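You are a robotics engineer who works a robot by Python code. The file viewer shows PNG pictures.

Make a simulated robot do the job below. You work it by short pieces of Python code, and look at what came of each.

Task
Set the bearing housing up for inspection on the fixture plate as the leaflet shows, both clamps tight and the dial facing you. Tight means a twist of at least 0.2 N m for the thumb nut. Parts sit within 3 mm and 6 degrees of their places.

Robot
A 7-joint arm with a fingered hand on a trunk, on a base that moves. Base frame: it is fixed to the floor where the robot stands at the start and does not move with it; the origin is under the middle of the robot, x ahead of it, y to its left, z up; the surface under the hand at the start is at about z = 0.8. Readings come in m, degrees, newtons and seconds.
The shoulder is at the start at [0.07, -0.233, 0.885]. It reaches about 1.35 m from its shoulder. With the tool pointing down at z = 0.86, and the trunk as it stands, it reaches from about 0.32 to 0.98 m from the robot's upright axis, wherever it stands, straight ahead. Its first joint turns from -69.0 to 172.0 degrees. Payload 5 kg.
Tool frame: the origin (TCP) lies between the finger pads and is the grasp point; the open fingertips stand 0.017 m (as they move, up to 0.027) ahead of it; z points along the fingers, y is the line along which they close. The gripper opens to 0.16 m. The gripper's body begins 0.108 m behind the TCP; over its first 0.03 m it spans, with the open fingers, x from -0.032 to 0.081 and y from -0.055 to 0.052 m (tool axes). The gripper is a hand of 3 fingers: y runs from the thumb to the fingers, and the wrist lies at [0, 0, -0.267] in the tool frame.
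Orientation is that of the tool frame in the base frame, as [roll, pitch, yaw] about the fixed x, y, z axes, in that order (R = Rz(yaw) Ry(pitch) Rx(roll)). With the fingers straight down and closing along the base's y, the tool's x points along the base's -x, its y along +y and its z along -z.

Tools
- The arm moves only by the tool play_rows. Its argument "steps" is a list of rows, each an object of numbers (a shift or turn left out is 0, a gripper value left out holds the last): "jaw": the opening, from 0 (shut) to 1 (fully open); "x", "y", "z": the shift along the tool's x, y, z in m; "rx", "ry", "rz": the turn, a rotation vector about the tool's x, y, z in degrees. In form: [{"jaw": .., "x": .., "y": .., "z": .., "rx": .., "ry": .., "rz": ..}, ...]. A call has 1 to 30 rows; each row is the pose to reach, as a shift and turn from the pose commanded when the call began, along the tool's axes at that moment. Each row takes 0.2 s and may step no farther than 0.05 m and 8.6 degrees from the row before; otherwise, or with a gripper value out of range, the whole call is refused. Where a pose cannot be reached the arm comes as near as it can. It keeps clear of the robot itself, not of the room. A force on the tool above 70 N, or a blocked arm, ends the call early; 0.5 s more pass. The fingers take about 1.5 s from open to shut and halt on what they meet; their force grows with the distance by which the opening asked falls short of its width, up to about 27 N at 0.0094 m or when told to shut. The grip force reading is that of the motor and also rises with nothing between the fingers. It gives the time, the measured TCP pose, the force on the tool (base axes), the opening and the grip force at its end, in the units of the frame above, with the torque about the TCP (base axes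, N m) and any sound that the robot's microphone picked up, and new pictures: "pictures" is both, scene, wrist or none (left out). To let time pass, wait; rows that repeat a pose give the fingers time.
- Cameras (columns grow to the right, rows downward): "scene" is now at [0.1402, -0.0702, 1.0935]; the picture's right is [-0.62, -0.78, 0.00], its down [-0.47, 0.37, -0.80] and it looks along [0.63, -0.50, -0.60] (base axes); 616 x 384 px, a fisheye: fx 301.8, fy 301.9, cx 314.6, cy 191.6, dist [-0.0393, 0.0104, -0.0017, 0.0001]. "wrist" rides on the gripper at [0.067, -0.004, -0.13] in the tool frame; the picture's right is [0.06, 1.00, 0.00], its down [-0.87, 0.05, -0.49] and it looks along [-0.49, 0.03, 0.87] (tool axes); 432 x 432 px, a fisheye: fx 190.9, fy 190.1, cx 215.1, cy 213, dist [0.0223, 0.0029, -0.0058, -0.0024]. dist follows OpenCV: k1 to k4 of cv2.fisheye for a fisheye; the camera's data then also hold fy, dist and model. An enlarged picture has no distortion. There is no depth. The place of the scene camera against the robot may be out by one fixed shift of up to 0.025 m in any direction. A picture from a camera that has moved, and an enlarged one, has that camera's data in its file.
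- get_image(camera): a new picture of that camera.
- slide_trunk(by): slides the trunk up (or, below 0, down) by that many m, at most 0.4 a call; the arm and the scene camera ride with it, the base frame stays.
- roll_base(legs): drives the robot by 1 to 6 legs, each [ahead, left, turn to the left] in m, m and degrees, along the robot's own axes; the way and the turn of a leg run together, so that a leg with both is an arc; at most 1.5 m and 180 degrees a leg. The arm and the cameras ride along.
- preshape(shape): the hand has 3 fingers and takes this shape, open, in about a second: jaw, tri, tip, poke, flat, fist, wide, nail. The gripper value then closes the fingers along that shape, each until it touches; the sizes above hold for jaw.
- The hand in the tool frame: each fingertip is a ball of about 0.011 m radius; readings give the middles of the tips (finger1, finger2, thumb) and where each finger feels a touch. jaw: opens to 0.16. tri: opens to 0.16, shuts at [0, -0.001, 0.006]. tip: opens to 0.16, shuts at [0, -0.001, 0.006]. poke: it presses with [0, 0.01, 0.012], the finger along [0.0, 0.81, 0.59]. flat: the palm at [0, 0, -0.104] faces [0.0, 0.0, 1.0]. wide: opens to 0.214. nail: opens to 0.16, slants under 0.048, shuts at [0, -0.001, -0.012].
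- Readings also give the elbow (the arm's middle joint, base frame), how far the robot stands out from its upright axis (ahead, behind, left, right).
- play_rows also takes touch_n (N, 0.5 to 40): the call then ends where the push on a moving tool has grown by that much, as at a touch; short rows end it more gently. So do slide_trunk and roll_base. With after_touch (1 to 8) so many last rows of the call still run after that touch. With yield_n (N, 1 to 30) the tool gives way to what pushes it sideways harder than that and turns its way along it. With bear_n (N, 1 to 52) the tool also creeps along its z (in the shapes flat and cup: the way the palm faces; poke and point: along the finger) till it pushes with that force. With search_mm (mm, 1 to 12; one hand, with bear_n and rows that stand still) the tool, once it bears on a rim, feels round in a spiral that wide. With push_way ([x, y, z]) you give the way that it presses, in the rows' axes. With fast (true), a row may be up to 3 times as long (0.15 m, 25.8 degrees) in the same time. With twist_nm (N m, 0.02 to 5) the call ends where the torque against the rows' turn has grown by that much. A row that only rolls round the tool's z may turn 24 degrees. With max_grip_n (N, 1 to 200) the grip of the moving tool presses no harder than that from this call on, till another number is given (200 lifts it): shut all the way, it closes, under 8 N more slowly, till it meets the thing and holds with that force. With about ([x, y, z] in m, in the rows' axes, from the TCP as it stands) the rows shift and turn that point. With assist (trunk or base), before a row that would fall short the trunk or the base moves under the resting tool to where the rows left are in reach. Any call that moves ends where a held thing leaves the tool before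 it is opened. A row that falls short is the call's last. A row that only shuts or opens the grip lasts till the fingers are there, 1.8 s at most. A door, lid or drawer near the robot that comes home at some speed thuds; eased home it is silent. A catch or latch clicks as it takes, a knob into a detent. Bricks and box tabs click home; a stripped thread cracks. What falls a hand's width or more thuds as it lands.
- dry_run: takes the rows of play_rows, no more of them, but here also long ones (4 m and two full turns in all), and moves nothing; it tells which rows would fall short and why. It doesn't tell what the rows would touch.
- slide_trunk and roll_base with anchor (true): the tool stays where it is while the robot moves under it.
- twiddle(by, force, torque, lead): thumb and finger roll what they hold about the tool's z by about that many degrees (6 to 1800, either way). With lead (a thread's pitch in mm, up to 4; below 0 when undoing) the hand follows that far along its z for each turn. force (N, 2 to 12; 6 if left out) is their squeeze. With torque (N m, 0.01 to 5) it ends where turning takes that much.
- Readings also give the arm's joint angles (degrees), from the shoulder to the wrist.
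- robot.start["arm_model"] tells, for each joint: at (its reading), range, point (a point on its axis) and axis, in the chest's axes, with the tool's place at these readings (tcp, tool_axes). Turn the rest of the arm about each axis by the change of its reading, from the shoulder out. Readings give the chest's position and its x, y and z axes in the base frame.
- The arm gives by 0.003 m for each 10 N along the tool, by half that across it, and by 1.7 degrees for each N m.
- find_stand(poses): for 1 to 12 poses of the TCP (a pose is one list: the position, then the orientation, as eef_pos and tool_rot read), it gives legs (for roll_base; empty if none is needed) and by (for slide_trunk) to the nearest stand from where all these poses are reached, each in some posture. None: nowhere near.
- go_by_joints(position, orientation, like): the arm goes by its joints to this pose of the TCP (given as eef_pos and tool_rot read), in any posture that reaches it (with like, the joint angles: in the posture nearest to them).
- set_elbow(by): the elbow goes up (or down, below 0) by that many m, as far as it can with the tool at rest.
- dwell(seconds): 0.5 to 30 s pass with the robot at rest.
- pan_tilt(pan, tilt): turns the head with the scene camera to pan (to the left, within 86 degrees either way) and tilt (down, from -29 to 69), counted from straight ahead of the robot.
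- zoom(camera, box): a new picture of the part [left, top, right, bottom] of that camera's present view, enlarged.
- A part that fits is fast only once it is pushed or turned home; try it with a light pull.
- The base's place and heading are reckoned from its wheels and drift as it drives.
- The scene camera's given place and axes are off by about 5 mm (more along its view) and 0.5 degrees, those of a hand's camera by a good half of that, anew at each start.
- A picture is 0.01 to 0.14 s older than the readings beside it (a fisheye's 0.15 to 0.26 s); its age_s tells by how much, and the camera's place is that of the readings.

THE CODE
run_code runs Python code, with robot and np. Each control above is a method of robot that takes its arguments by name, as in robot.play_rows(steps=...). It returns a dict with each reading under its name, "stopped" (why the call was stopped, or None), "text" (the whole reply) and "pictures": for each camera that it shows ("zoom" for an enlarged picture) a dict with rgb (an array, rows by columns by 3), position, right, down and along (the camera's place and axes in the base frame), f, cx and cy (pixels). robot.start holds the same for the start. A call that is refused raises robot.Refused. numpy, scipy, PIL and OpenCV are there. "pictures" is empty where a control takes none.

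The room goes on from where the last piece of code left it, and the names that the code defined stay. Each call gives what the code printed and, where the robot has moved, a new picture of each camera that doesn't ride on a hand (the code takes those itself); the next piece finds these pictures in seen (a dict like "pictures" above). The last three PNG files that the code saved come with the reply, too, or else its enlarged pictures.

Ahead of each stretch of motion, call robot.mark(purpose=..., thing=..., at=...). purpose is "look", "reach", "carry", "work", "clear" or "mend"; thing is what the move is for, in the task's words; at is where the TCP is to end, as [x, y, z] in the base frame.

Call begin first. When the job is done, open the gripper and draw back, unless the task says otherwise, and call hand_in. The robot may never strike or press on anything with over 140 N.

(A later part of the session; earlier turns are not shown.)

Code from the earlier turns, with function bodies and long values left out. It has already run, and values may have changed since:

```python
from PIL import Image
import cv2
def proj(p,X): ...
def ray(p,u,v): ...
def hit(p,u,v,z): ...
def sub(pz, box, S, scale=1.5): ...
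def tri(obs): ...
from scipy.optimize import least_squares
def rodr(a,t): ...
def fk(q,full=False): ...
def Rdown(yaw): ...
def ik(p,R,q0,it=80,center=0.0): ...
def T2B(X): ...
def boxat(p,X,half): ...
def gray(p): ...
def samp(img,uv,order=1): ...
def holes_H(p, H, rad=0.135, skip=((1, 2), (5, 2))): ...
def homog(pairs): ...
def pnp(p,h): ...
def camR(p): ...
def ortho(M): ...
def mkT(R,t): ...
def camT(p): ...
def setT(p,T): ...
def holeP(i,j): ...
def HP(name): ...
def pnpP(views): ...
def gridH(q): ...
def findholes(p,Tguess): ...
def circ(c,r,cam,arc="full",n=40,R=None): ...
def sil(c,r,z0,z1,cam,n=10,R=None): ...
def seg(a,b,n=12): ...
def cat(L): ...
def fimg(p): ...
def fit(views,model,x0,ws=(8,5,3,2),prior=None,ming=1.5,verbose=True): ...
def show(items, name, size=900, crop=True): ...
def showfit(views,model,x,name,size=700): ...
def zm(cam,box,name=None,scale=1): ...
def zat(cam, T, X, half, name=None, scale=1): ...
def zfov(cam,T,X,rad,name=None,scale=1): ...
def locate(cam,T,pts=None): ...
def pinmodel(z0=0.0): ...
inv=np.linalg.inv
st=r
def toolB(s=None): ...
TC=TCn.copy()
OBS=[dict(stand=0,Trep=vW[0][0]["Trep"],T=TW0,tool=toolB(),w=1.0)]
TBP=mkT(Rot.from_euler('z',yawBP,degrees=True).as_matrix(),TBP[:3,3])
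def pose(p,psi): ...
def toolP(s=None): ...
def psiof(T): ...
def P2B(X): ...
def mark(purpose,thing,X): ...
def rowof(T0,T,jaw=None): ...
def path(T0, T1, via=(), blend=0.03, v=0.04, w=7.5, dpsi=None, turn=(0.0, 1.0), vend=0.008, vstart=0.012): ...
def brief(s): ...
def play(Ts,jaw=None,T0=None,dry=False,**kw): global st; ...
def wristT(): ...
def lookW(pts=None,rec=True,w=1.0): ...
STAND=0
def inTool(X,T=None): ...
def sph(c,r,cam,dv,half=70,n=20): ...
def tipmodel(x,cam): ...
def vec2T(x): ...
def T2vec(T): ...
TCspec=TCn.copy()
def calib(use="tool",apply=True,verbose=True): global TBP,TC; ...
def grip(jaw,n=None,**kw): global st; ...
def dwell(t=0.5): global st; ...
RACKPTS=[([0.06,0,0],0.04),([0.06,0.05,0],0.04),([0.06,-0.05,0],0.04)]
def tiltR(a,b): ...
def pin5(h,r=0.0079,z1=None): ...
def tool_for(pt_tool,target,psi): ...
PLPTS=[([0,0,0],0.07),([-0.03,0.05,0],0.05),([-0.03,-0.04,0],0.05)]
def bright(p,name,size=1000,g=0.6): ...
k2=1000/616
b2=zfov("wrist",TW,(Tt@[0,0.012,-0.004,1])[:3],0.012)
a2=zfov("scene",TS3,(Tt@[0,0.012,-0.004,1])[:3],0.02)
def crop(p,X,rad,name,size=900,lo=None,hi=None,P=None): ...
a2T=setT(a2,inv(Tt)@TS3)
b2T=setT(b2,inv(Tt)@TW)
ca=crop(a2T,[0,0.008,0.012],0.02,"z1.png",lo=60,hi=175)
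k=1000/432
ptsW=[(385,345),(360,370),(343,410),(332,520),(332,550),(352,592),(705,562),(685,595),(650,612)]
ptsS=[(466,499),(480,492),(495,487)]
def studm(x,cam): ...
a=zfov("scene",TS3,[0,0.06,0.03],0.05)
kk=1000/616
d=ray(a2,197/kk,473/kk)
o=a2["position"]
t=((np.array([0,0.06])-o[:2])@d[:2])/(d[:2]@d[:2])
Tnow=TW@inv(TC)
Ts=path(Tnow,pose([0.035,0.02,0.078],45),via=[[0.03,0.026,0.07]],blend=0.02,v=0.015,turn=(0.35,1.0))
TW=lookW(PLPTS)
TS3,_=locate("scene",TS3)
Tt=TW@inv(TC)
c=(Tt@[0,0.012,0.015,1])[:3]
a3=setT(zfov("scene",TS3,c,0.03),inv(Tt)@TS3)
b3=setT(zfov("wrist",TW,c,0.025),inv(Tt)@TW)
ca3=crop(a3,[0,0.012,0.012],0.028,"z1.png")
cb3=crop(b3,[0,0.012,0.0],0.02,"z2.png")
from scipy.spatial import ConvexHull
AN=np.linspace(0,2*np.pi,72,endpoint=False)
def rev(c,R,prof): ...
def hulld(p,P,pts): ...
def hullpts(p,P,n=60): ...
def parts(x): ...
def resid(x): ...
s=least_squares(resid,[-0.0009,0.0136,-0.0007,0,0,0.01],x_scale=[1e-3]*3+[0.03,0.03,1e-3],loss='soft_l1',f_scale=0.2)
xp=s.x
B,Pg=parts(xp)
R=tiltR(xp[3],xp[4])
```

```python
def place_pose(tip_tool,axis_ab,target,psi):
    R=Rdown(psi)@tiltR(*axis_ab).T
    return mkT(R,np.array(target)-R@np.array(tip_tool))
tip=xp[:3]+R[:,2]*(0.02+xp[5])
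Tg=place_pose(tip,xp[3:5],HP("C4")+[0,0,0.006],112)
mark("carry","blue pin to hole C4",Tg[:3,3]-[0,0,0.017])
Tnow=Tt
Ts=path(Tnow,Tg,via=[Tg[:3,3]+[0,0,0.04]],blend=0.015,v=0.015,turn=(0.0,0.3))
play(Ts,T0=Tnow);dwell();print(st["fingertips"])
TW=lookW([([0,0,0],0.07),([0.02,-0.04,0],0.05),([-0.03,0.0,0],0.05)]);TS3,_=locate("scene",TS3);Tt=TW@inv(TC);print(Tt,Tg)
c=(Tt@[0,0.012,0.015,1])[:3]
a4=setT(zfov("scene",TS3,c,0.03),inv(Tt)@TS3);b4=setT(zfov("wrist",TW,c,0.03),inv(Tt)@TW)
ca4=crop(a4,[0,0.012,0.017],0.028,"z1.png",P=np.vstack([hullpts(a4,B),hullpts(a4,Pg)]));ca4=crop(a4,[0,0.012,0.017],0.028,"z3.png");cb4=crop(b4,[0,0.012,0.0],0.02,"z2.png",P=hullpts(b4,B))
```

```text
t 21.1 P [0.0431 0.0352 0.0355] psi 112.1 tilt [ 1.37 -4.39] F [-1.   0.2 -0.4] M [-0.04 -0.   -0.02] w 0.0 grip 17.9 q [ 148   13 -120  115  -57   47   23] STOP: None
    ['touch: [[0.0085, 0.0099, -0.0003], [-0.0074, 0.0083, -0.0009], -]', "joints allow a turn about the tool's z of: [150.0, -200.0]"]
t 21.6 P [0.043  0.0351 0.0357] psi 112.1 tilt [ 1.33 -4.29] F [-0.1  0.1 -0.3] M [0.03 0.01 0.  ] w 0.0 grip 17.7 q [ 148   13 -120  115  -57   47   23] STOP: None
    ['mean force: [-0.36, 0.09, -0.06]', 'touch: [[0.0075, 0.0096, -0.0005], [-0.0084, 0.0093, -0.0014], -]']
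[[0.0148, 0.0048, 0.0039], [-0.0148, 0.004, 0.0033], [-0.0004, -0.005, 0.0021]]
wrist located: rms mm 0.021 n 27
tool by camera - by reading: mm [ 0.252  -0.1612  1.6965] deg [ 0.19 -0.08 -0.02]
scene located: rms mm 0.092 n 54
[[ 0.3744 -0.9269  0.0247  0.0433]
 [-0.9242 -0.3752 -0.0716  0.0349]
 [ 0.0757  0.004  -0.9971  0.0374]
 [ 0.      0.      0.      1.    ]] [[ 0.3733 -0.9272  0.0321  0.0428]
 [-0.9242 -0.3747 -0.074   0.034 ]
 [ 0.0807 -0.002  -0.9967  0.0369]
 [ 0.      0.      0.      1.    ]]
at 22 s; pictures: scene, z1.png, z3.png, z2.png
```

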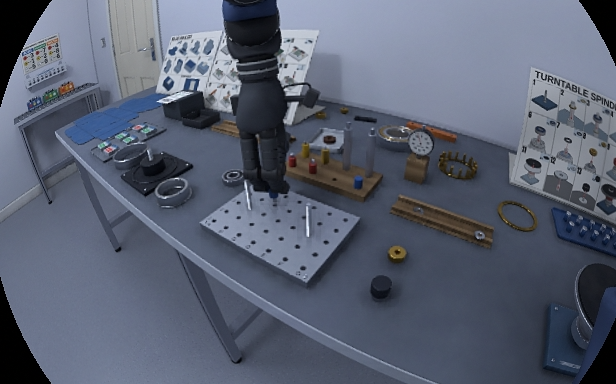

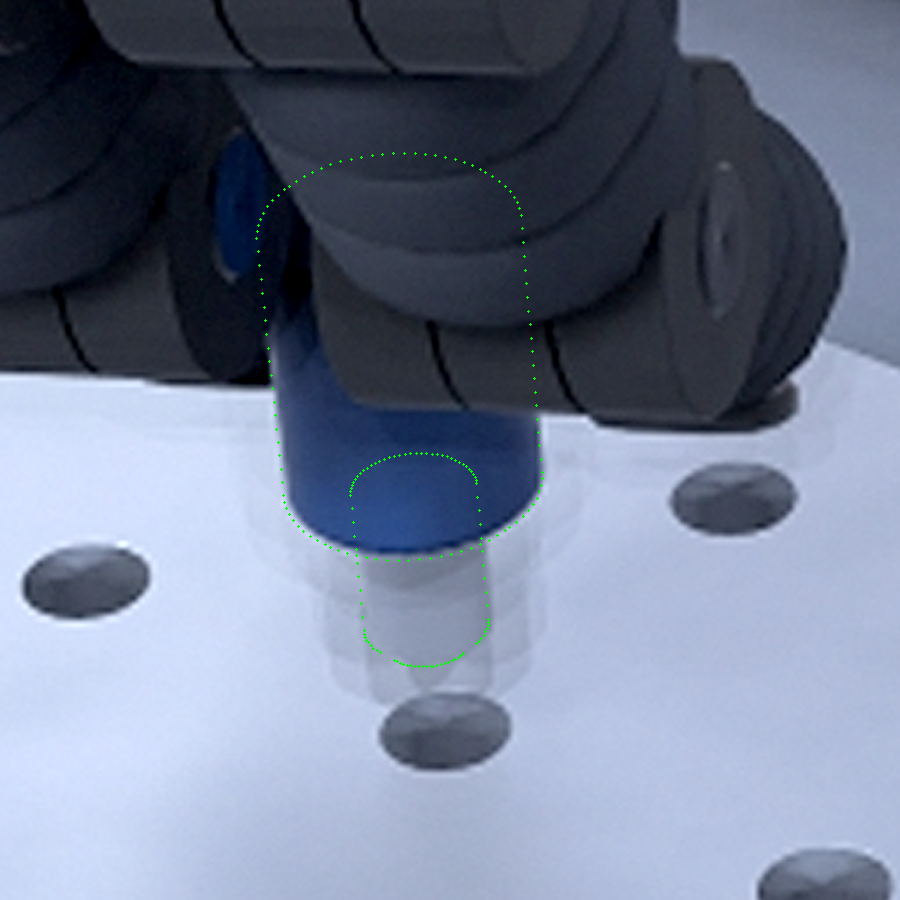

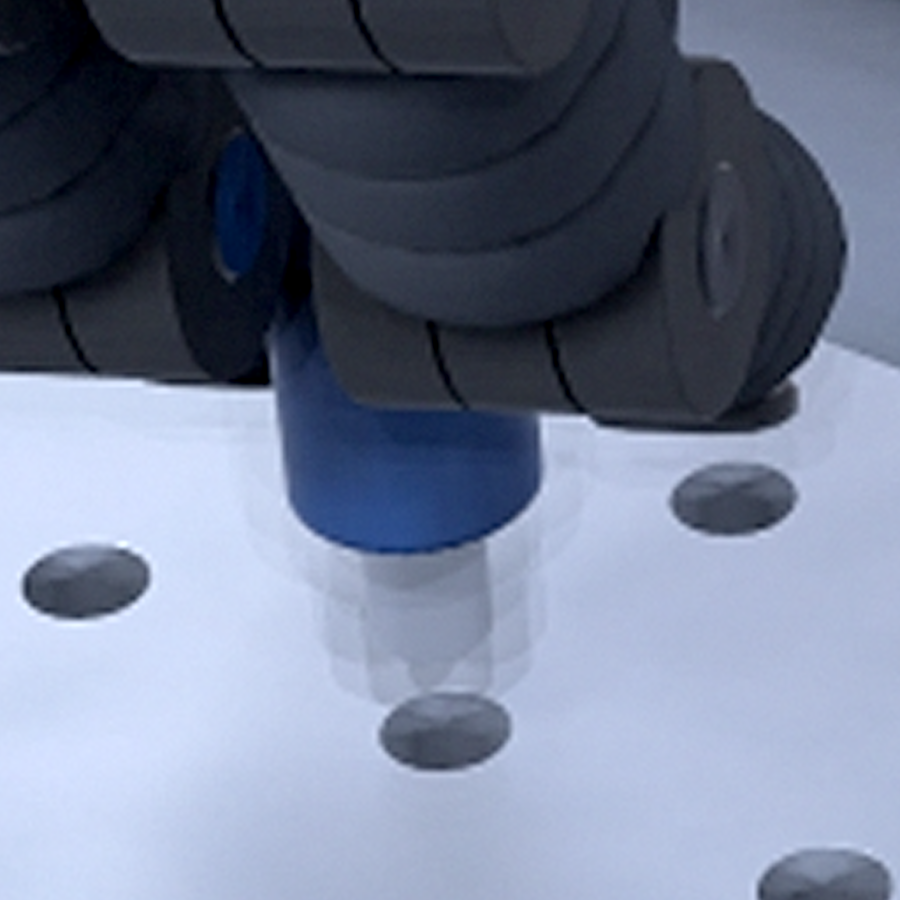

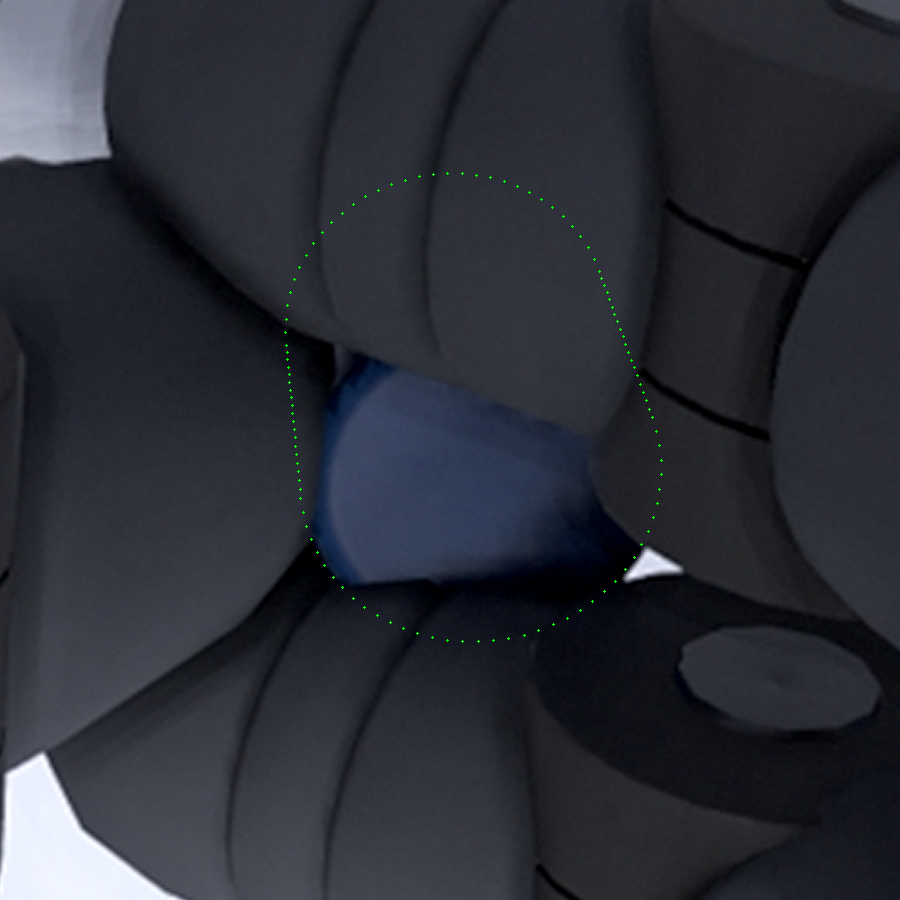

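```python
def parts(x):
    R=tiltR(x[3],x[4]);L=x[5]
    return rev(x[:3],R,[(0.0073,0),(0.00795,0.0007),(0.00795,0.0193),(0.0073,0.02)]),rev(x[:3],R,[(0.0039,0.02),(0.0039,0.02+L-0.0012),(0.0028,0.02+L)])
def resid(x):
    B,Pg=parts(x)
    return np.r_[hulld(ca3,B,[(312,543),(325,568),(355,585),(390,593),(428,596)]),
      hulld(ca3,Pg,[(381,600),(385,650),(440,706),(410,697),(475,698),(503,672)]),
      hulld(ca,Pg,[(390,612),(403,680),(480,748),(440,738)]),
      hulld(cb3,B,[(640,548),(622,578),(316,530),(338,575)]),
      hulld(ca4,B,[(272,340),(290,495),(540,420),(541,480),(320,532),(370,549),(410,552),(470,542),(520,515)]),
      hulld(ca4,Pg,[(362,565),(368,635),(486,550),(493,625),(430,668)])]
s=least_squares(resid,xp,x_scale=[1e-3]*3+[0.03,0.03,1e-3],loss='soft_l1',f_scale=0.2);print(s.x,s.fun.round(2))
xp=s.x;R=tiltR(xp[3],xp[4]);tip=xp[:3]+R[:,2]*(0.02+xp[5]);print("tip",tip,"in P",Tt@np.r_[tip,1],"axis",Tt[:3,:3]@R[:,2])
mark("work","blue pin into hole C4",place_pose(tip,xp[3:5],HP("C4")-[0,0,xp[5]],112)[:3,3])
Ta=place_pose(tip,xp[3:5],HP("C4")+[0,0,0.003],112)
def down(T,d): 
    T=T.copy();T[2,3]-=d;return T
Ts=[Ta,Ta]+[down(Ta,d) for d in (0.0015,0.003,0.0045,0.006,0.008,0.010,0.012,0.0135,0.0145)]
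play(Ts,T0=Tt,touch_n=4);dwell()
TW=lookW([([0,0,0],0.07),([0.02,-0.04,0],0.05),([-0.03,0.0,0],0.05)]);TS3,_=locate("scene",TS3);Tt=TW@inv(TC);print("tip now",Tt@np.r_[tip,1])
a5=zfov("scene",TS3,HP("C4"),0.03);crop(a5,HP("C4")+[0,0,0.01],0.028,"z1.png",P=hullpts(a5,rev(HP("C4"),np.eye(3),[(0.008,0),(0.008,0.02)])));
```

```text
[-0.0007  0.0135 -0.0014 -0.0827 -0.0008  0.012 ] [-0.15  0.16  0.11 -0.08 -0.09 -0.12 -0.04  0.07  0.11 -0.04 -0.19 -0.21 -0.15 -0.12 -0.11 -0.05  0.13 -0.04  0.1  -0.04 -0.11  0.   -0.05  0.05
 -0.05 -0.03  0.04  0.16 -0.1  -0.01  0.05  0.15  0.15]
tip [-0.0033  0.0134  0.0306] in P [0.0303 0.0308 0.0067 1.    ] axis [-0.0056  0.0053 -1.    ]
t 23.5 P [0.0429 0.0339 0.0275] psi 112.1 tilt [ 1.61 -4.72] F [-0.5  0.1  0.7] M [-0.01  0.   -0.01] w 0.0 grip 12.0 q [ 147   13 -120  116  -58   46   23] STOP: stopped in row 7: the force on the tool changed by as much as was asked; the commanded pose now lies on the row's line, as far along as the tool got
    ['touch: [[0.0082, 0.011, 0.0002], [-0.0082, 0.0092, 0.0002], -]', "joints allow a turn about the tool's z of: [150.0, -200.0]", "stopped in row 7: the force on the tool changed by as much as was asked; the commanded pose now lies on the row's line, as far along as the tool got"]
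t 24.0 P [0.0429 0.0339 0.0275] psi 112.1 tilt [ 1.61 -4.72] F [-0.3 -0.6 -1.4] M [ 0.01 -0.02 -0.01] w 0.0 grip 13.4 q [ 147   13 -120  116  -58   46   23] STOP: None
    ['mean force: [0.11, 0.68, -0.32]', 'touch: [[0.0082, 0.0108, 0.0009], [-0.0083, 0.009, 0.0001], -]']
wrist located: rms mm 0.026 n 24
tool by camera - by reading: mm [ 0.3531 -0.2683  1.4685] deg [ 0.24  0.02 -0.06]
scene located: rms mm 0.094 n 48
tip now [ 0.0304  0.0293 -0.0017  1.    ]
at 24 s; pictures: scene, z1.png
```

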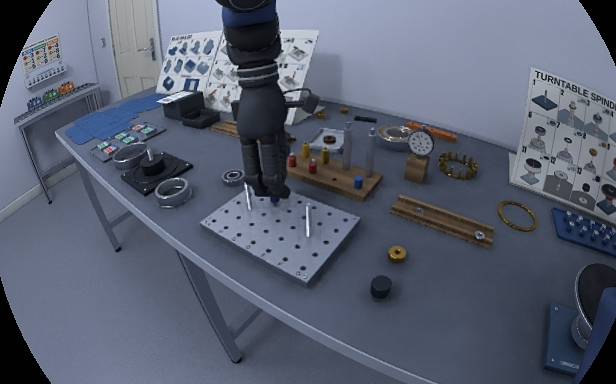

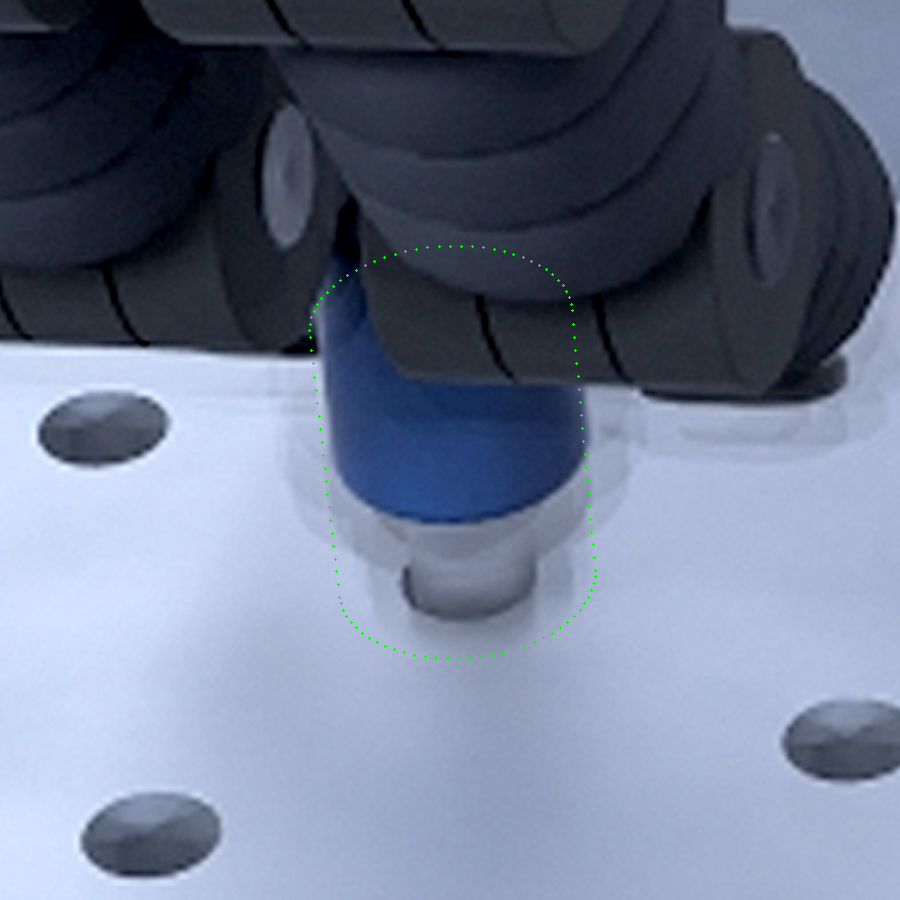

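```python
def shift(T,d):
    T=T.copy();T[:3,3]+=np.array(d,float);return T
Ts=[shift(Tt,[-0.0004,0.0006,-d]) for d in (0.0,0.001,0.0025,0.004,0.006,0.008,0.0095,0.0105)]
play(Ts,T0=Tt,touch_n=7);dwell();print(st["fingertips"])
TW=lookW([([0,0,0],0.07),([0.02,-0.04,0],0.05),([-0.03,0.0,0],0.05)]);TS3,_=locate("scene",TS3);Tt=TW@inv(TC);print("tip now",Tt@np.r_[tip,1])
a5=zfov("scene",TS3,HP("C4"),0.03);crop(a5,HP("C4")+[0,0,0.01],0.028,"z1.png",P=hullpts(a5,rev(HP("C4"),np.eye(3),[(0.008,0),(0.008,0.02)])));
```

```text
t 25.9 P [0.0413 0.0328 0.0182] psi 112.1 tilt [ 1.58 -4.63] F [0.4 0.3 1.5] M [-0.02 -0.02 -0.02] w 0.0 grip 12.4 q [ 146   13 -120  116  -57   45   24] STOP: None
    ['touch: [[0.0085, 0.0115, -0.0003], [-0.009, 0.0097, 0.0005], -]', "joints allow a turn about the tool's z of: [150.0, -200.0]"]
t 26.4 P [0.0413 0.0328 0.0182] psi 112.1 tilt [ 1.58 -4.63] F [0.4 0.5 0.5] M [-0.01 -0.01  0.04] w 0.0 grip 13.5 q [ 146   13 -120  116  -57   45   24] STOP: None
    ['mean force: [0.22, -0.11, 0.69]', 'touch: [[0.0081, 0.0115, -0.0002], [-0.0091, 0.0092, -0.0005], -]']
[[0.0149, 0.0061, 0.0034], [-0.015, 0.0037, 0.0036], [-0.0004, -0.005, 0.0021]]
wrist located: rms mm 0.024 n 25
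tool by camera - by reading: mm [1.1971 1.4344 0.9213] deg [ 0.12 -0.04 -0.04]
scene located: rms mm 0.095 n 46
tip now [ 0.0297  0.0299 -0.0116  1.    ]
at 26 s; pictures: scene, z1.png
```

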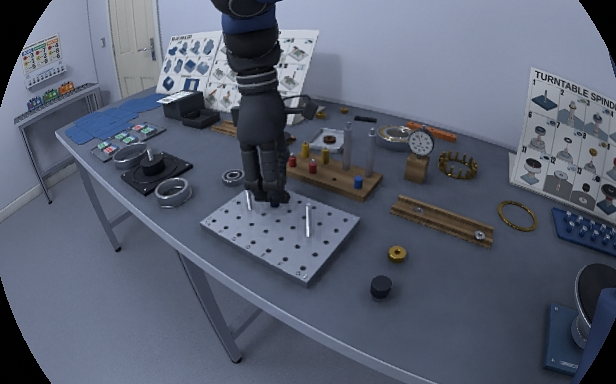

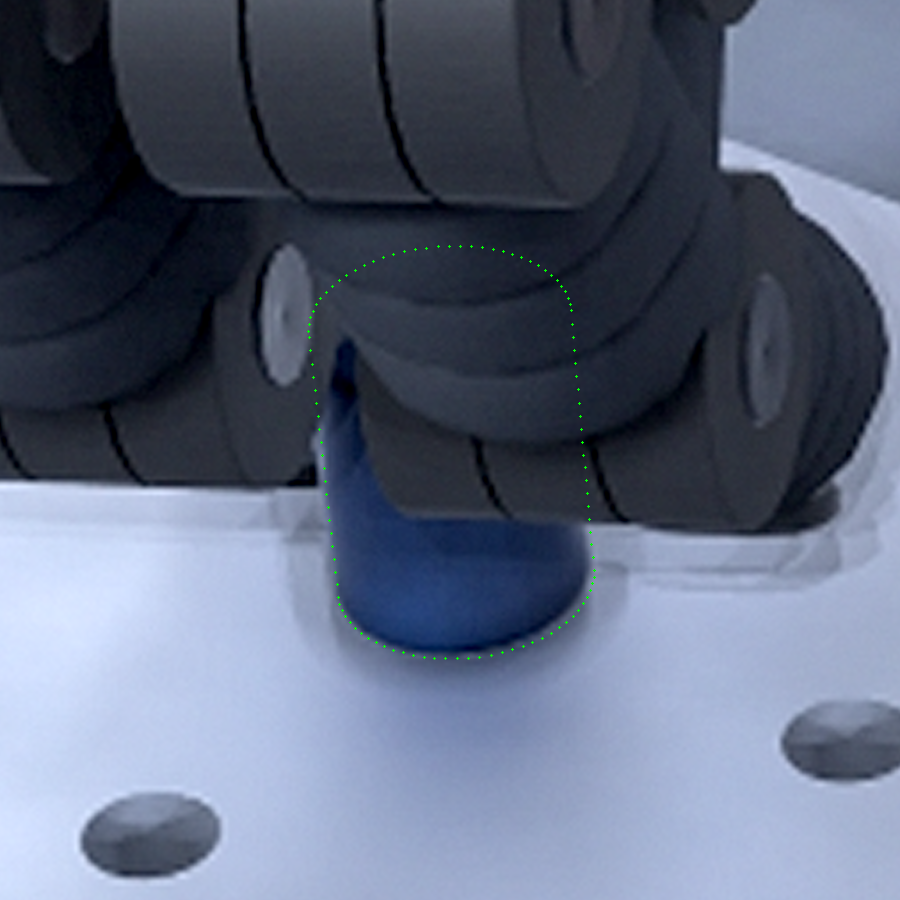

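```python
mark("clear","blue pin in C4",[0.043,0.034,0.07])
play([shift(Tt,[0,0,0.001]),shift(Tt,[0,0,0.002]),shift(Tt,[0,0,0.003]),shift(Tt,[0,0,0.003])],[0.1,0.2,0.25,0.25],T0=Tt)
print(st["fingertips"])
# drop the observations taken before the hand was at rest, and add the finger midline
OBS=[o for i,o in enumerate(OBS) if i not in (1,2)]
TIPOBS=[(inv(TC)@[-0.0007,0.0,0.006,1])[:3]]
TCold=TC.copy();calib("rep",False);calib("tool")
a5=zfov("scene",TS3,HP("C4"),0.05);crop(a5,HP("C4")+[0,0,0.01],0.05,"z1.png",P=hullpts(a5,rev(HP("C4"),np.eye(3),[(0.008,0),(0.008,0.02)])));
print(inv(TCold@inv(TC)))
```

```text
t 27.7 P [0.0413 0.0339 0.0211] psi 112.1 tilt [ 1.43 -4.79] F [-0.1 -0.1  1.9] M [0.01 0.07 0.01] w 0.0534 grip 0.1 q [ 147   13 -120  116  -57   46   23] STOP: None
    ['touch: [-, [-0.0204, 0.0411, 0.0184], -]', "joints allow a turn about the tool's z of: [150.0, -200.0]"]
[[0.0155, 0.0388, 0.0064], [-0.015, 0.042, 0.0057], [0.0001, -0.036, 0.0048]]
rep cam in tool [ 0.0659 -0.0033 -0.1278] rot [-0.11 -0.31 -0.07] plate [0.5236 0.0228 0.8121] [  0.01  -0.02 -36.16]
[[-0.   -0.15  0.13  0.03  0.   -0.01]
 [ 0.19  0.2   0.2   0.02  0.07  0.08]
 [ 0.02 -0.12 -0.29 -0.09  0.05 -0.01]
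 [-0.16  0.28 -0.18  0.05 -0.05 -0.  ]
 [ 0.29 -0.01  0.5  -0.03  0.03 -0.04]
 [ 0.14 -0.08 -1.   -0.02 -0.03 -0.06]
 [-0.51 -0.11  0.43  0.03 -0.    0.04]]
tool cam in tool [ 0.0659 -0.0041 -0.1278] rot [-0.16 -0.33  0.  ] plate [0.5237 0.0233 0.8122] [  0.03  -0.03 -36.23]
[[ 0.58  0.48 -0.8   0.03  0.04 -0.01]
 [-1.01  0.48  0.53  0.03 -0.    0.08]
 [ 0.38 -0.8   0.42  0.02  0.08 -0.01]
 [-0.64 -0.23  0.12  0.07 -0.18  0.02]
 [-0.23 -0.18  0.2  -0.03 -0.07 -0.01]
 [-0.21 -0.33 -0.04  0.07 -0.02 -0.05]
 [ 1.48  0.53 -0.59 -0.06  0.01 -0.03]]
[[ 1.     -0.0011 -0.0017  0.0009]
 [ 0.0011  1.     -0.0022 -0.0003]
 [ 0.0017  0.0022  1.     -0.0001]
 [ 0.      0.      0.      1.    ]]
at 28 s; pictures: scene, z1.png
```

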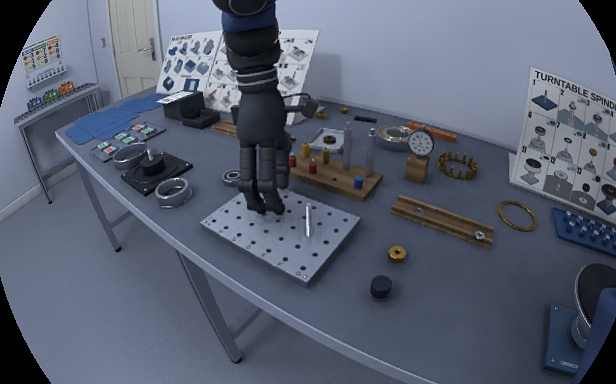

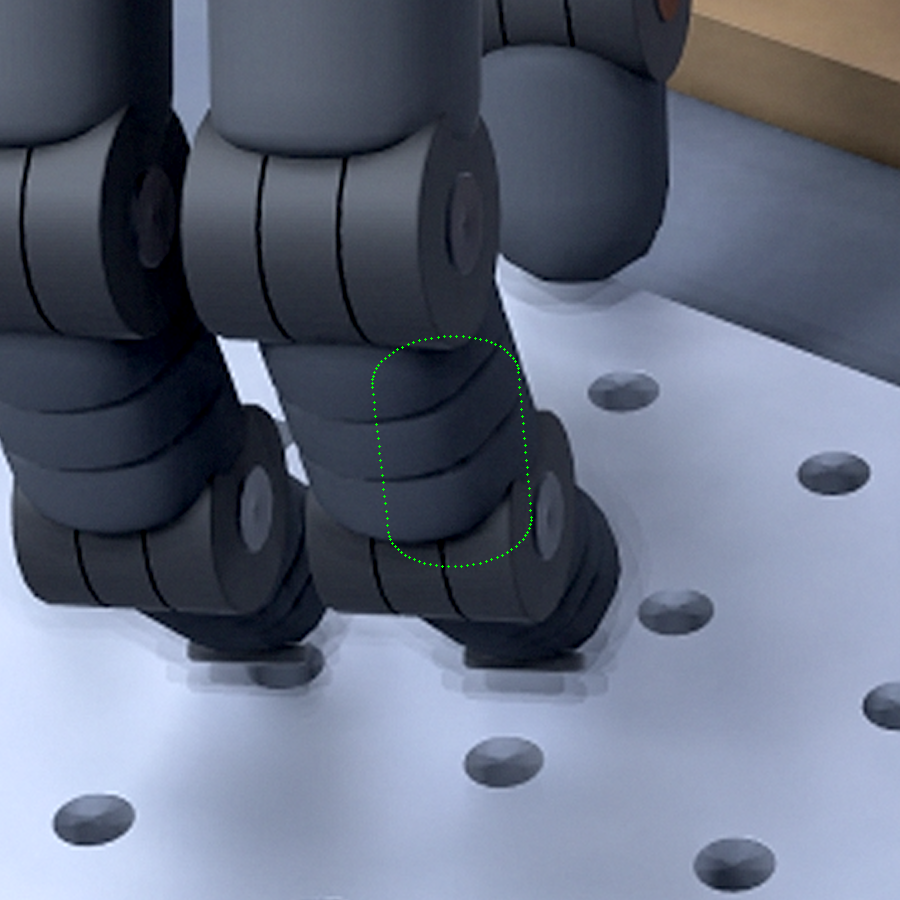

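```python
def toolB(s=None):
    return camT(robot.get_image(camera="wrist")["pictures"]["wrist"])@inv(TCspec)
calib("rep",True,False)
def brief(s):
    T=toolP();tilt=np.degrees(T[:2,2]);F=s.get("mean force",s["ft_force"])
    print("t %.1f P"%s["time"],T[:3,3],"psi %.1f"%psiof(T),"tilt",tilt.round(2),"F",(TBP[:3,:3].T@F).round(1),"M",(TBP[:3,:3].T@s["wrist_torque"]).round(2),"w",s["gripper_width"],"grip",s["finger_force"],"q",np.round(s["joint angles"]).astype(int),"STOP:" ,s["stopped"])
    known=("time","eef_pos","tool_rot","ft_force","wrist_torque","gripper_width","finger_force","shape","fingertips","joint angles","elbow","trunk travel","robot x","stands out","chest","head pan","joints allow","mean force","stopped")
    ex=[l for l in s["text"].split("\n") if not l.startswith(known)]
    if ex: print("   ",ex)
PINOFF=np.array([0,0.0025,0.0215])
Tg=tool_for(PINOFF,[0.156,-0.065,0],0)
mark("reach","second blue pin",Tg[:3,3])
T0=toolP();p0=T0[:3,3]
Ts=path(T0,Tg,via=[[p0[0],p0[1],0.085],[0.10,-0.05,0.085],[0.15,Tg[1,3],0.075],Tg[:3,3]+[0,0,0.03]],blend=0.03,v=0.03,turn=(0.16,0.6),vend=0.003)
print(len(Ts))
jw=[0.25]*4+[0.14]*(len(Ts)-4)
play(Ts,jw,T0=T0);print(st["fingertips"],"err mm",(toolP()[:3,3]-Tg[:3,3])*1000)
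TW=lookW(RACKPTS,rec=False);print((TW@inv(TC))[:3,3])
TS3,_=locate("scene",TS3)
V=[zfov("scene",TS3,[0.1,-0.03,0.02],0.11),zfov("wrist",TW,[0.156,-0.065,0.02],0.035)]
show([(V[0],None),(V[1],None)],"z1.png",800,crop=False)
```

```text
23
t 33.5 P [ 0.1588 -0.0677  0.024 ] psi -0.0 tilt [ 0.54 -0.21] F [-0.4 -0.8  0.3] M [ 0.05 -0.    0.03] w 0.022 grip 0.0 q [ 143   31 -119  120  -70   38  120] STOP: None
[[0.0141, 0.0225, 0.0057], [-0.0153, 0.0211, 0.0066], [-0.0009, -0.0227, 0.0048]] err mm [ 2.8356 -0.2014  2.4884]
wrist located: rms mm 0.024 n 32
tool by camera - by reading: mm [-2.0567 -1.1811 -1.0922] deg [ 0.02  0.02 -0.02]
[ 0.1568 -0.0689  0.0229]
scene located: rms mm 0.094 n 58
at 34 s; pictures: scene, z1.png
```

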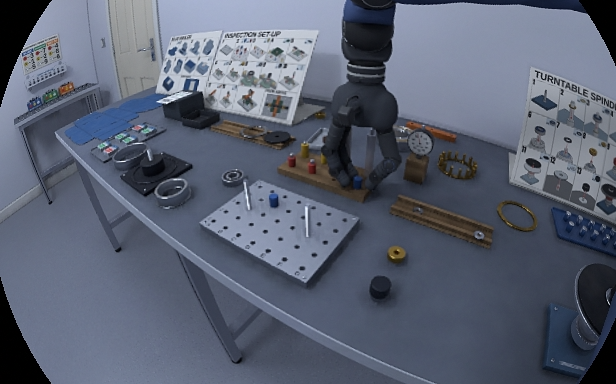

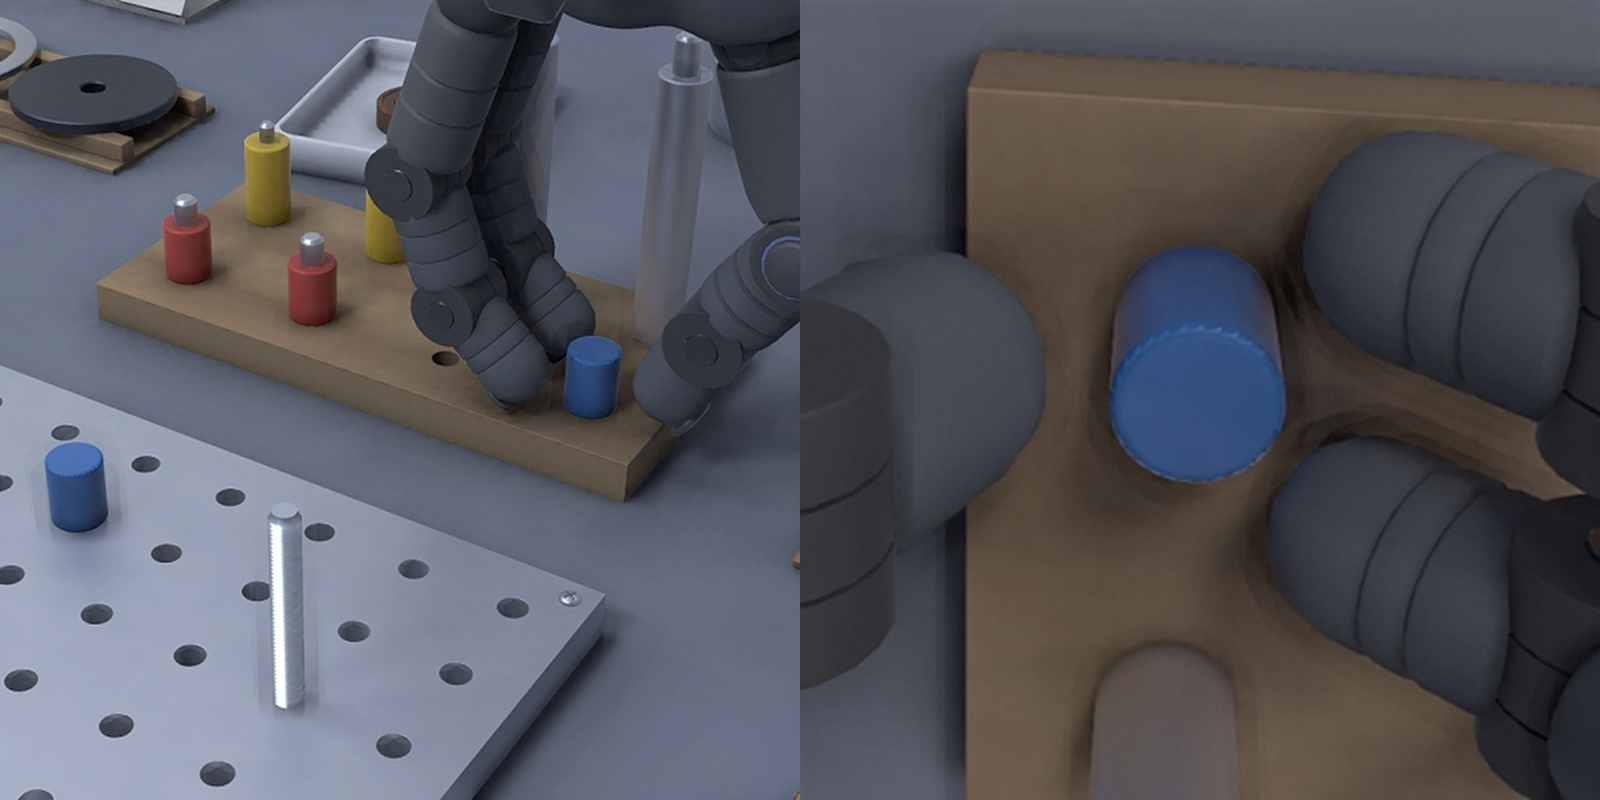

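```python
dwell()
TW=lookW(RACKPTS,rec=False);print((TW@inv(TC))[:3,3],toolP()[:3,3],(inv(TBP)@np.r_[st["eef_pos"],1])[:3],st["chest position"],st["robot x, y, heading"])
TSo=TS3;TS3,_=locate("scene",TS3);print(TS3-TSo)
show([(zfov("wrist",TW,[0.156,-0.065,0.02],0.035),None)],"z1.png",500,crop=False)
```

```text
t 34.0 P [ 0.1588 -0.0678  0.024 ] psi -0.0 tilt [ 0.56 -0.21] F [ 0.1  0.4 -0.5] M [-0.03  0.    0.02] w 0.022 grip 0.0 q [ 143   31 -119  120  -70   38  120] STOP: None
wrist located: rms mm 0.019 n 31
tool by camera - by reading: mm [-1.5652 -0.7021 -1.4644] deg [ 0.01  0.01 -0.01]
[ 0.1572 -0.0685  0.0225] [ 0.1588 -0.0678  0.024 ] [ 0.1558 -0.0655  0.0227] [0.003, -0.0016, 0.8835] [-0.0018, 0.0001, -0.2]
scene located: rms mm 0.094 n 57
[[ 0.      0.0001  0.0001 -0.0001]
 [-0.     -0.     -0.      0.    ]
 [ 0.0001 -0.      0.0001 -0.    ]
 [ 0.      0.      0.      0.    ]]
at 34 s; pictures: scene, z1.png
```

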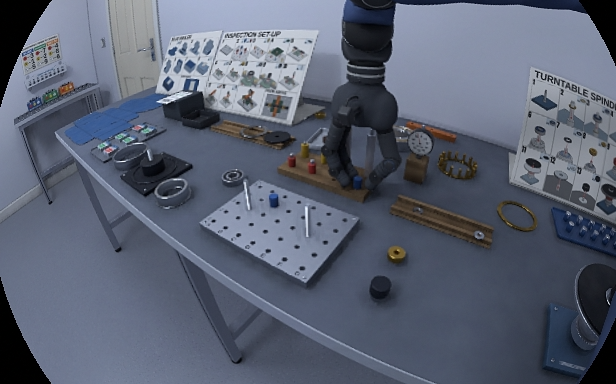

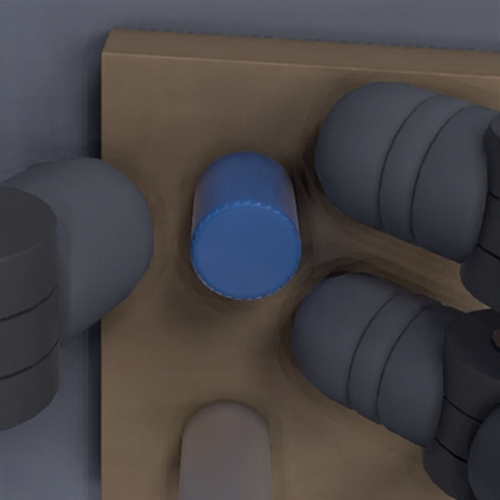

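```python
V=[zfov("wrist",TW,[0.156,-0.065,0.01],0.03)]
x=fit(V,pin5(0.02),[0.156,-0.065,0,0,0],prior=[1,1,1,1e-4,1e-4])
Tt=TW@inv(TC);print(inTool(x[:3],Tt))
```

```text
fit inl 0.72 med 0.34 [ 0.1561 -0.0649  0.0001 -0.      0.    ]
[0.0014 0.0036 0.0224]
at 34 s; pictures: 240_zoom.png
```

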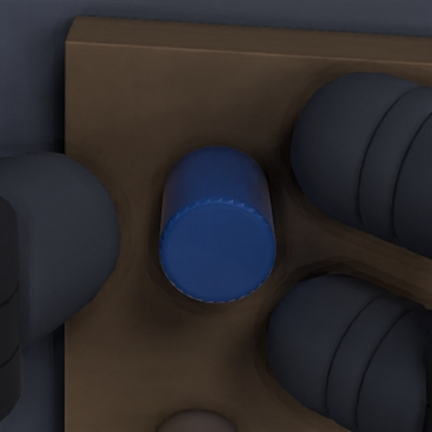

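```python
def here(pts=None,rec=False):
    global TW,Tt
    T,vs=locate("wrist",wristT(),pts)
    if rec: OBS.append(dict(stand=STAND,Trep=vs[0][0]["Trep"],T=T,tool=toolB(),w=1.0))
    TW=T;Tt=TW@inv(TC);print("   tool (camera)",Tt[:3,3],"psi %.2f"%psiof(Tt),"tilt",np.degrees(Tt[:2,2]).round(2),"minus reading mm",((Tt[:3,3]-toolP()[:3,3])*1000).round(1));return Tt
def scene():
    global TS3
    TS3,_=locate("scene",TS3);return TS3
play([Tg,Tg],[0.14,0],T0=Tt,max_grip_n=7);print(st["fingertips"])
here(RACKPTS,True);scene()
V=[zfov("scene",TS3,[0.156,-0.065,0.01],0.06),zfov("wrist",TW,[0.156,-0.065,0.01],0.025)]
x=fit(V,pin5(0.02),[0.156,-0.065,0,0,0]);showfit(V,pin5(0.02),x,"z1.png")
print("pin base in tool",inTool(x[:3],Tt))
```

```text
t 36.0 P [ 0.155  -0.0675  0.0217] psi 0.0 tilt [-0.18 -0.09] F [ 1.8 -0.7 -0.6] M [-0.03 -0.03  0.  ] w 0.0038 grip 4.9 q [ 143   31 -119  120  -69   39  120] STOP: None
    ['touch: [[0.0076, 0.0075, 0.0063], [-0.0071, 0.0076, 0.0066], [0.0009, -0.0041, 0.0056]]']
[[0.0153, 0.0106, 0.0057], [-0.0148, 0.0118, 0.0062], [-0.0004, -0.0138, 0.0057]]
wrist located: rms mm 0.014 n 31
   tool (camera) [ 0.156  -0.0676  0.0211] psi -0.03 tilt [-0.23 -0.05] minus reading mm [ 1.  -0.2 -0.7]
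scene located: rms mm 0.094 n 58
  fit inl 0.30 med 1.10 [ 0.1572 -0.0651  0.0009 -0.0665  0.0509]
pin base in tool [-0.0013  0.0025  0.0201]
at 36 s; pictures: scene, z1.png
```

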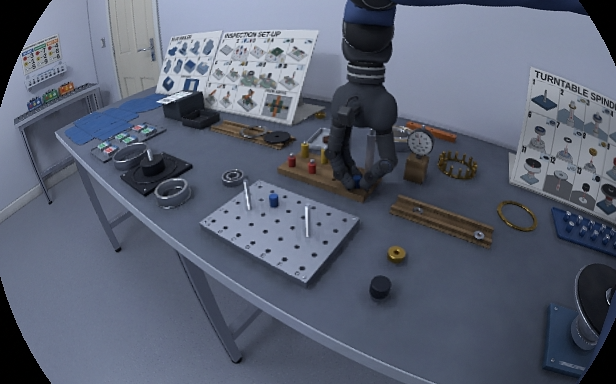

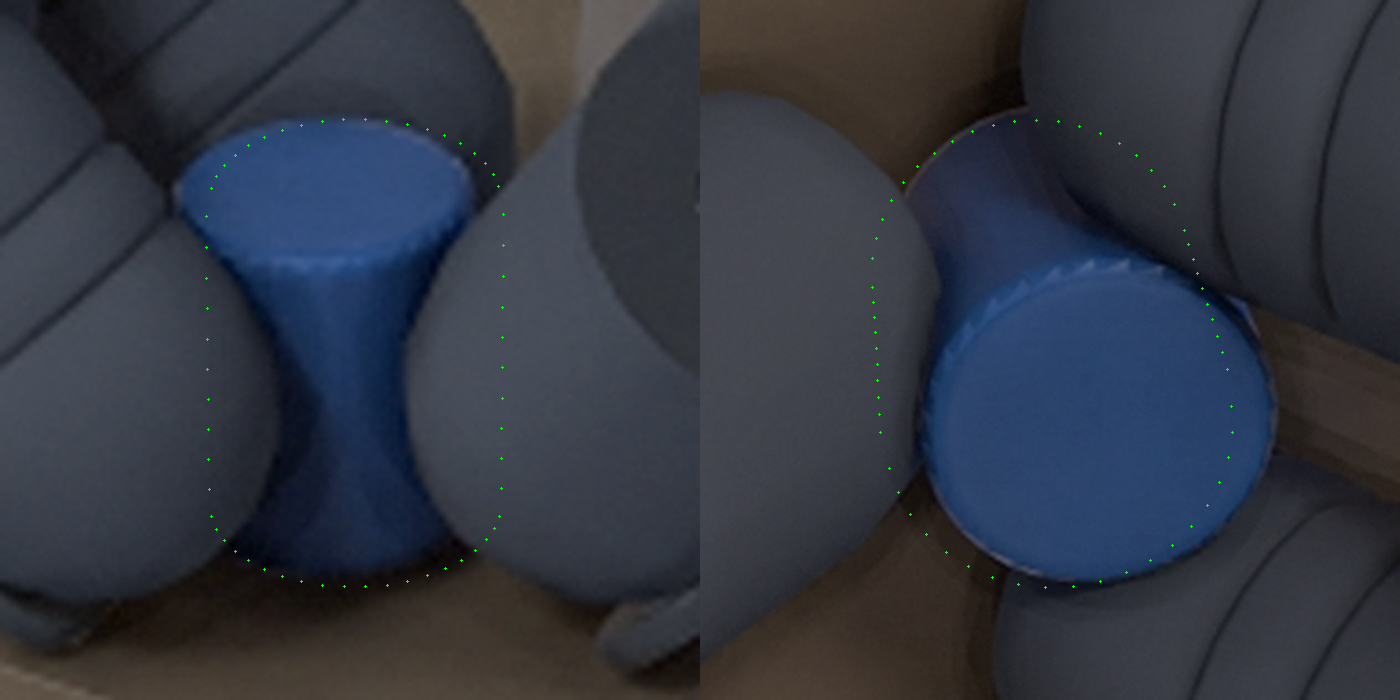

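```python
def fingercaps(T,tips):
    tips=np.array(tips,float);C=[]
    for k in range(3):
        t=tips[k]
        if k<2: a=t+[0,0.0195,-0.017];b=a+[0,0.014,-0.039]
        else: a=t+[0,-0.0115,-0.022];b=a+[0,-0.022,-0.033]
        for u,v,r in ((t,a,0.012),(a,b,0.0135),(t+[0,0.004*(1 if k<2 else -1),0.007],t,0.0085)): C.append(((T@np.r_[u,1])[:3],(T@np.r_[v,1])[:3],r))
    return C
def visible(P,cam,C,margin=0.0005):
    ok=np.ones(len(P),bool);d=cam-P;d/=np.linalg.norm(d,axis=1,keepdims=True)
    for a,b,r in C:
        for t in np.linspace(0,1,9):
            c=a+t*(b-a);w=c-P;s=np.maximum((w*d).sum(1),0)
            ok&=np.linalg.norm(w-s[:,None]*d,axis=1)>r+margin
    return ok
def masked(V,C=None):
    C=fingercaps(Tt,st["fingertips"]) if C is None else C
    for p in V: p["mask"]=(lambda cam:(lambda P,uv:visible(P,cam,C)))(p["position"])
    return V
def showfit(views,model,x,name,size=750):
    it=[]
    for p in views:
        P=cat(model(x,p["position"]))[0]
        if "mask" in p:
            m=p["mask"](P,None);P=P[m] if m.sum()>3 else P
        it.append((p,P))
    Pall=cat(model(x,views[0]["position"]))[0];c=Pall.mean(0);rad=np.linalg.norm(Pall-c,axis=1).max()*1.35
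    Image.fromarray(np.hstack([crop(p,c,rad,None,size,P=P)["rgb"] for p,P in it])).save(name)
def pin5(h,r=0.00795,peg=False):
    def m(x,cam):
        R=tiltR(x[3],x[4]);c=np.array(x[:3])
        L=[sil(c,r,0.001,h-0.001,cam,n=int(h*700),R=R),circ(c+R@[0,0,h-0.0005],r-0.0001,cam,"far",R=R,n=60),circ(c+R@[0,0,0.0006],r-0.0001,cam,"near",R=R,n=60)]
        return L
    return m
masked(V)
x=fit(V,pin5(0.02),[0.156,-0.0645,0,0,0.08],ws=(12,8,5,3,2));showfit(V,pin5(0.02),x,"z2.png")
def pin_in_tool(x,T):
    ax=-T[:3,:3].T@tiltR(x[3],x[4])[:,2]
    return inTool(x[:3],T),ax
def ab(ax):
    a=np.arccos(np.clip(ax[2],-1,1));n=np.hypot(ax[0],ax[1]);return ax[:2]/max(n,1e-9)*a
sh,ax=pin_in_tool(x,Tt);print(sh,ax)
```

```text
fit inl 0.24 med 0.33 [ 0.1559 -0.0646  0.001   0.0134  0.1241]
[0.0001 0.003  0.0201] [ 0.0093 -0.123   0.9924]
at 36 s; pictures: z2.png
```

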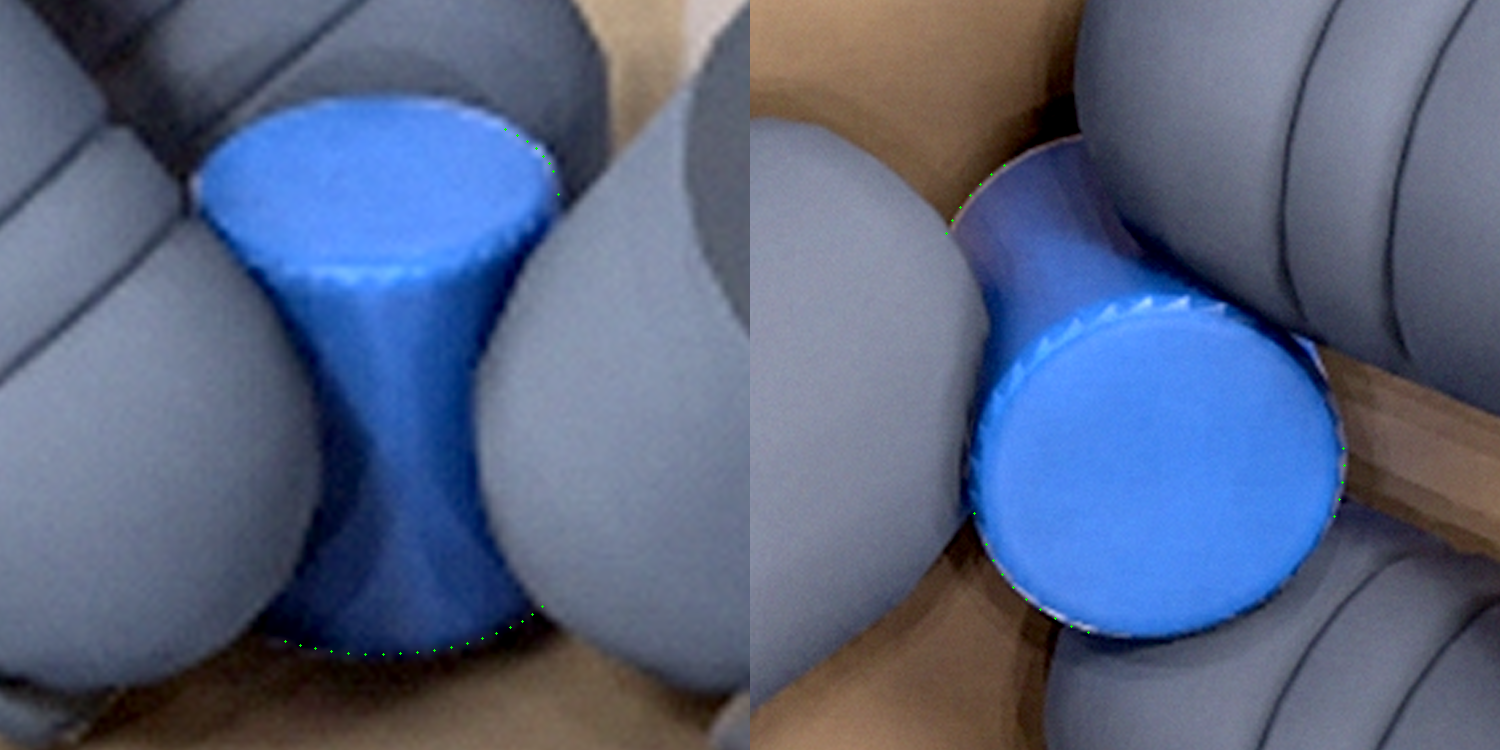

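```python
def visible(P,cam,C,margin=0.0003):
    ok=np.ones(len(P),bool);d=cam-P;d/=np.linalg.norm(d,axis=1,keepdims=True)
    for a,b,r in C:
        for t in np.linspace(0,1,9):
            c=a+t*(b-a);w=c-P;s=np.maximum((w*d).sum(1),0.005)
            ok&=np.linalg.norm(w-s[:,None]*d,axis=1)>r+margin
    return ok
PEG=0.0115
def carry_pin(sh,ax,hole,psi,thing,zc=0.095,gap=0.006,turn=(0.25,0.8),via=None,dpsi=None):
    tip=sh+ax*PEG
    Tg=place_pose(tip,ab(ax),HP(hole)+[0,0,gap],psi)
    mark("carry",thing,Tg[:3,3]-[0,0,gap+PEG])
    p0=Tt[:3,3];up=-(Tt[:3,:3]@ax)
    v=[p0+up*0.018,[p0[0]+up[0]*0.018,p0[1]+up[1]*0.018,zc]]+(via or [])+[[Tg[0,3],Tg[1,3],zc]]
    Ts=path(Tt,Tg,via=v,blend=0.025,v=0.03,turn=turn,vstart=0.004,vend=0.003,dpsi=dpsi)
    play(Ts,T0=Tt);dwell();print(st["fingertips"])
def meas_pin(sh,ax,h,pts=None,ws=(14,9,5,3,2)):
    here(pts or PLPTS,True);scene()
    c=(Tt@np.r_[sh,1])[:3];u=-(Tt[:3,:3]@ax)
    V=masked([zfov("scene",TS3,c+u*h*0.4,max(0.05,h*0.8)),zfov("wrist",TW,c+u*h*0.5,max(0.027,h*0.7))])
    x=fit(V,pin5(h),np.r_[c,ab(u)],ws=ws);showfit(V,pin5(h),x,"z1.png")
    sh,ax=pin_in_tool(x,Tt);print("in tool",sh,ax,"peg tip in P",(Tt@np.r_[sh+ax*PEG,1])[:3]);return sh,ax,V,x
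carry_pin(sh,ax,"E2",8,"second blue pin to hole E2",zc=0.10)
sh,ax,V,x=meas_pin(sh,ax,0.02,[([-0.02,0,0],0.07),([-0.04,-0.05,0],0.05),([-0.04,0.03,0],0.05)])
```

```text
t 39.0 P [-0.0309 -0.0349  0.0371] psi 8.0 tilt [-0.35  7.07] F [ 0.1  0.1 -0.8] M [ 0.01 -0.02  0.02] w 0.0027 grip 5.2 q [ 143   27 -103  132  -59   36  141] STOP: None
    ['touch: [[0.0074, 0.0072, 0.0073], [-0.0081, 0.0068, 0.0061], [0.001, -0.0039, 0.0062]]']
t 39.5 P [-0.0308 -0.0348  0.0373] psi 7.9 tilt [-0.34  7.1 ] F [-0.   0.3 -0. ] M [-0.   -0.03  0.  ] w 0.0027 grip 4.5 q [ 143   27 -103  132  -59   36  141] STOP: None
    ['touch: [[0.0066, 0.0074, 0.0058], [-0.0074, 0.0073, 0.0061], [0.0007, -0.0047, 0.0062]]']
[[0.0155, 0.0088, 0.0061], [-0.0148, 0.0118, 0.0062], [-0.0004, -0.0138, 0.0057]]
wrist located: rms mm 0.019 n 19
   tool (camera) [-0.03   -0.036   0.0362] psi 7.86 tilt [-0.28  7.15] minus reading mm [ 0.8 -1.2 -1.1]
scene located: rms mm 0.093 n 33
  fit inl 0.35 med 0.40 [-0.0307 -0.0298  0.0175 -0.025  -0.018 ]
in tool [0.0001 0.0038 0.0193] [-0.0149 -0.11    0.9938] peg tip in P [-0.0304 -0.0296  0.006 ]
at 40 s; pictures: scene, z1.png
```

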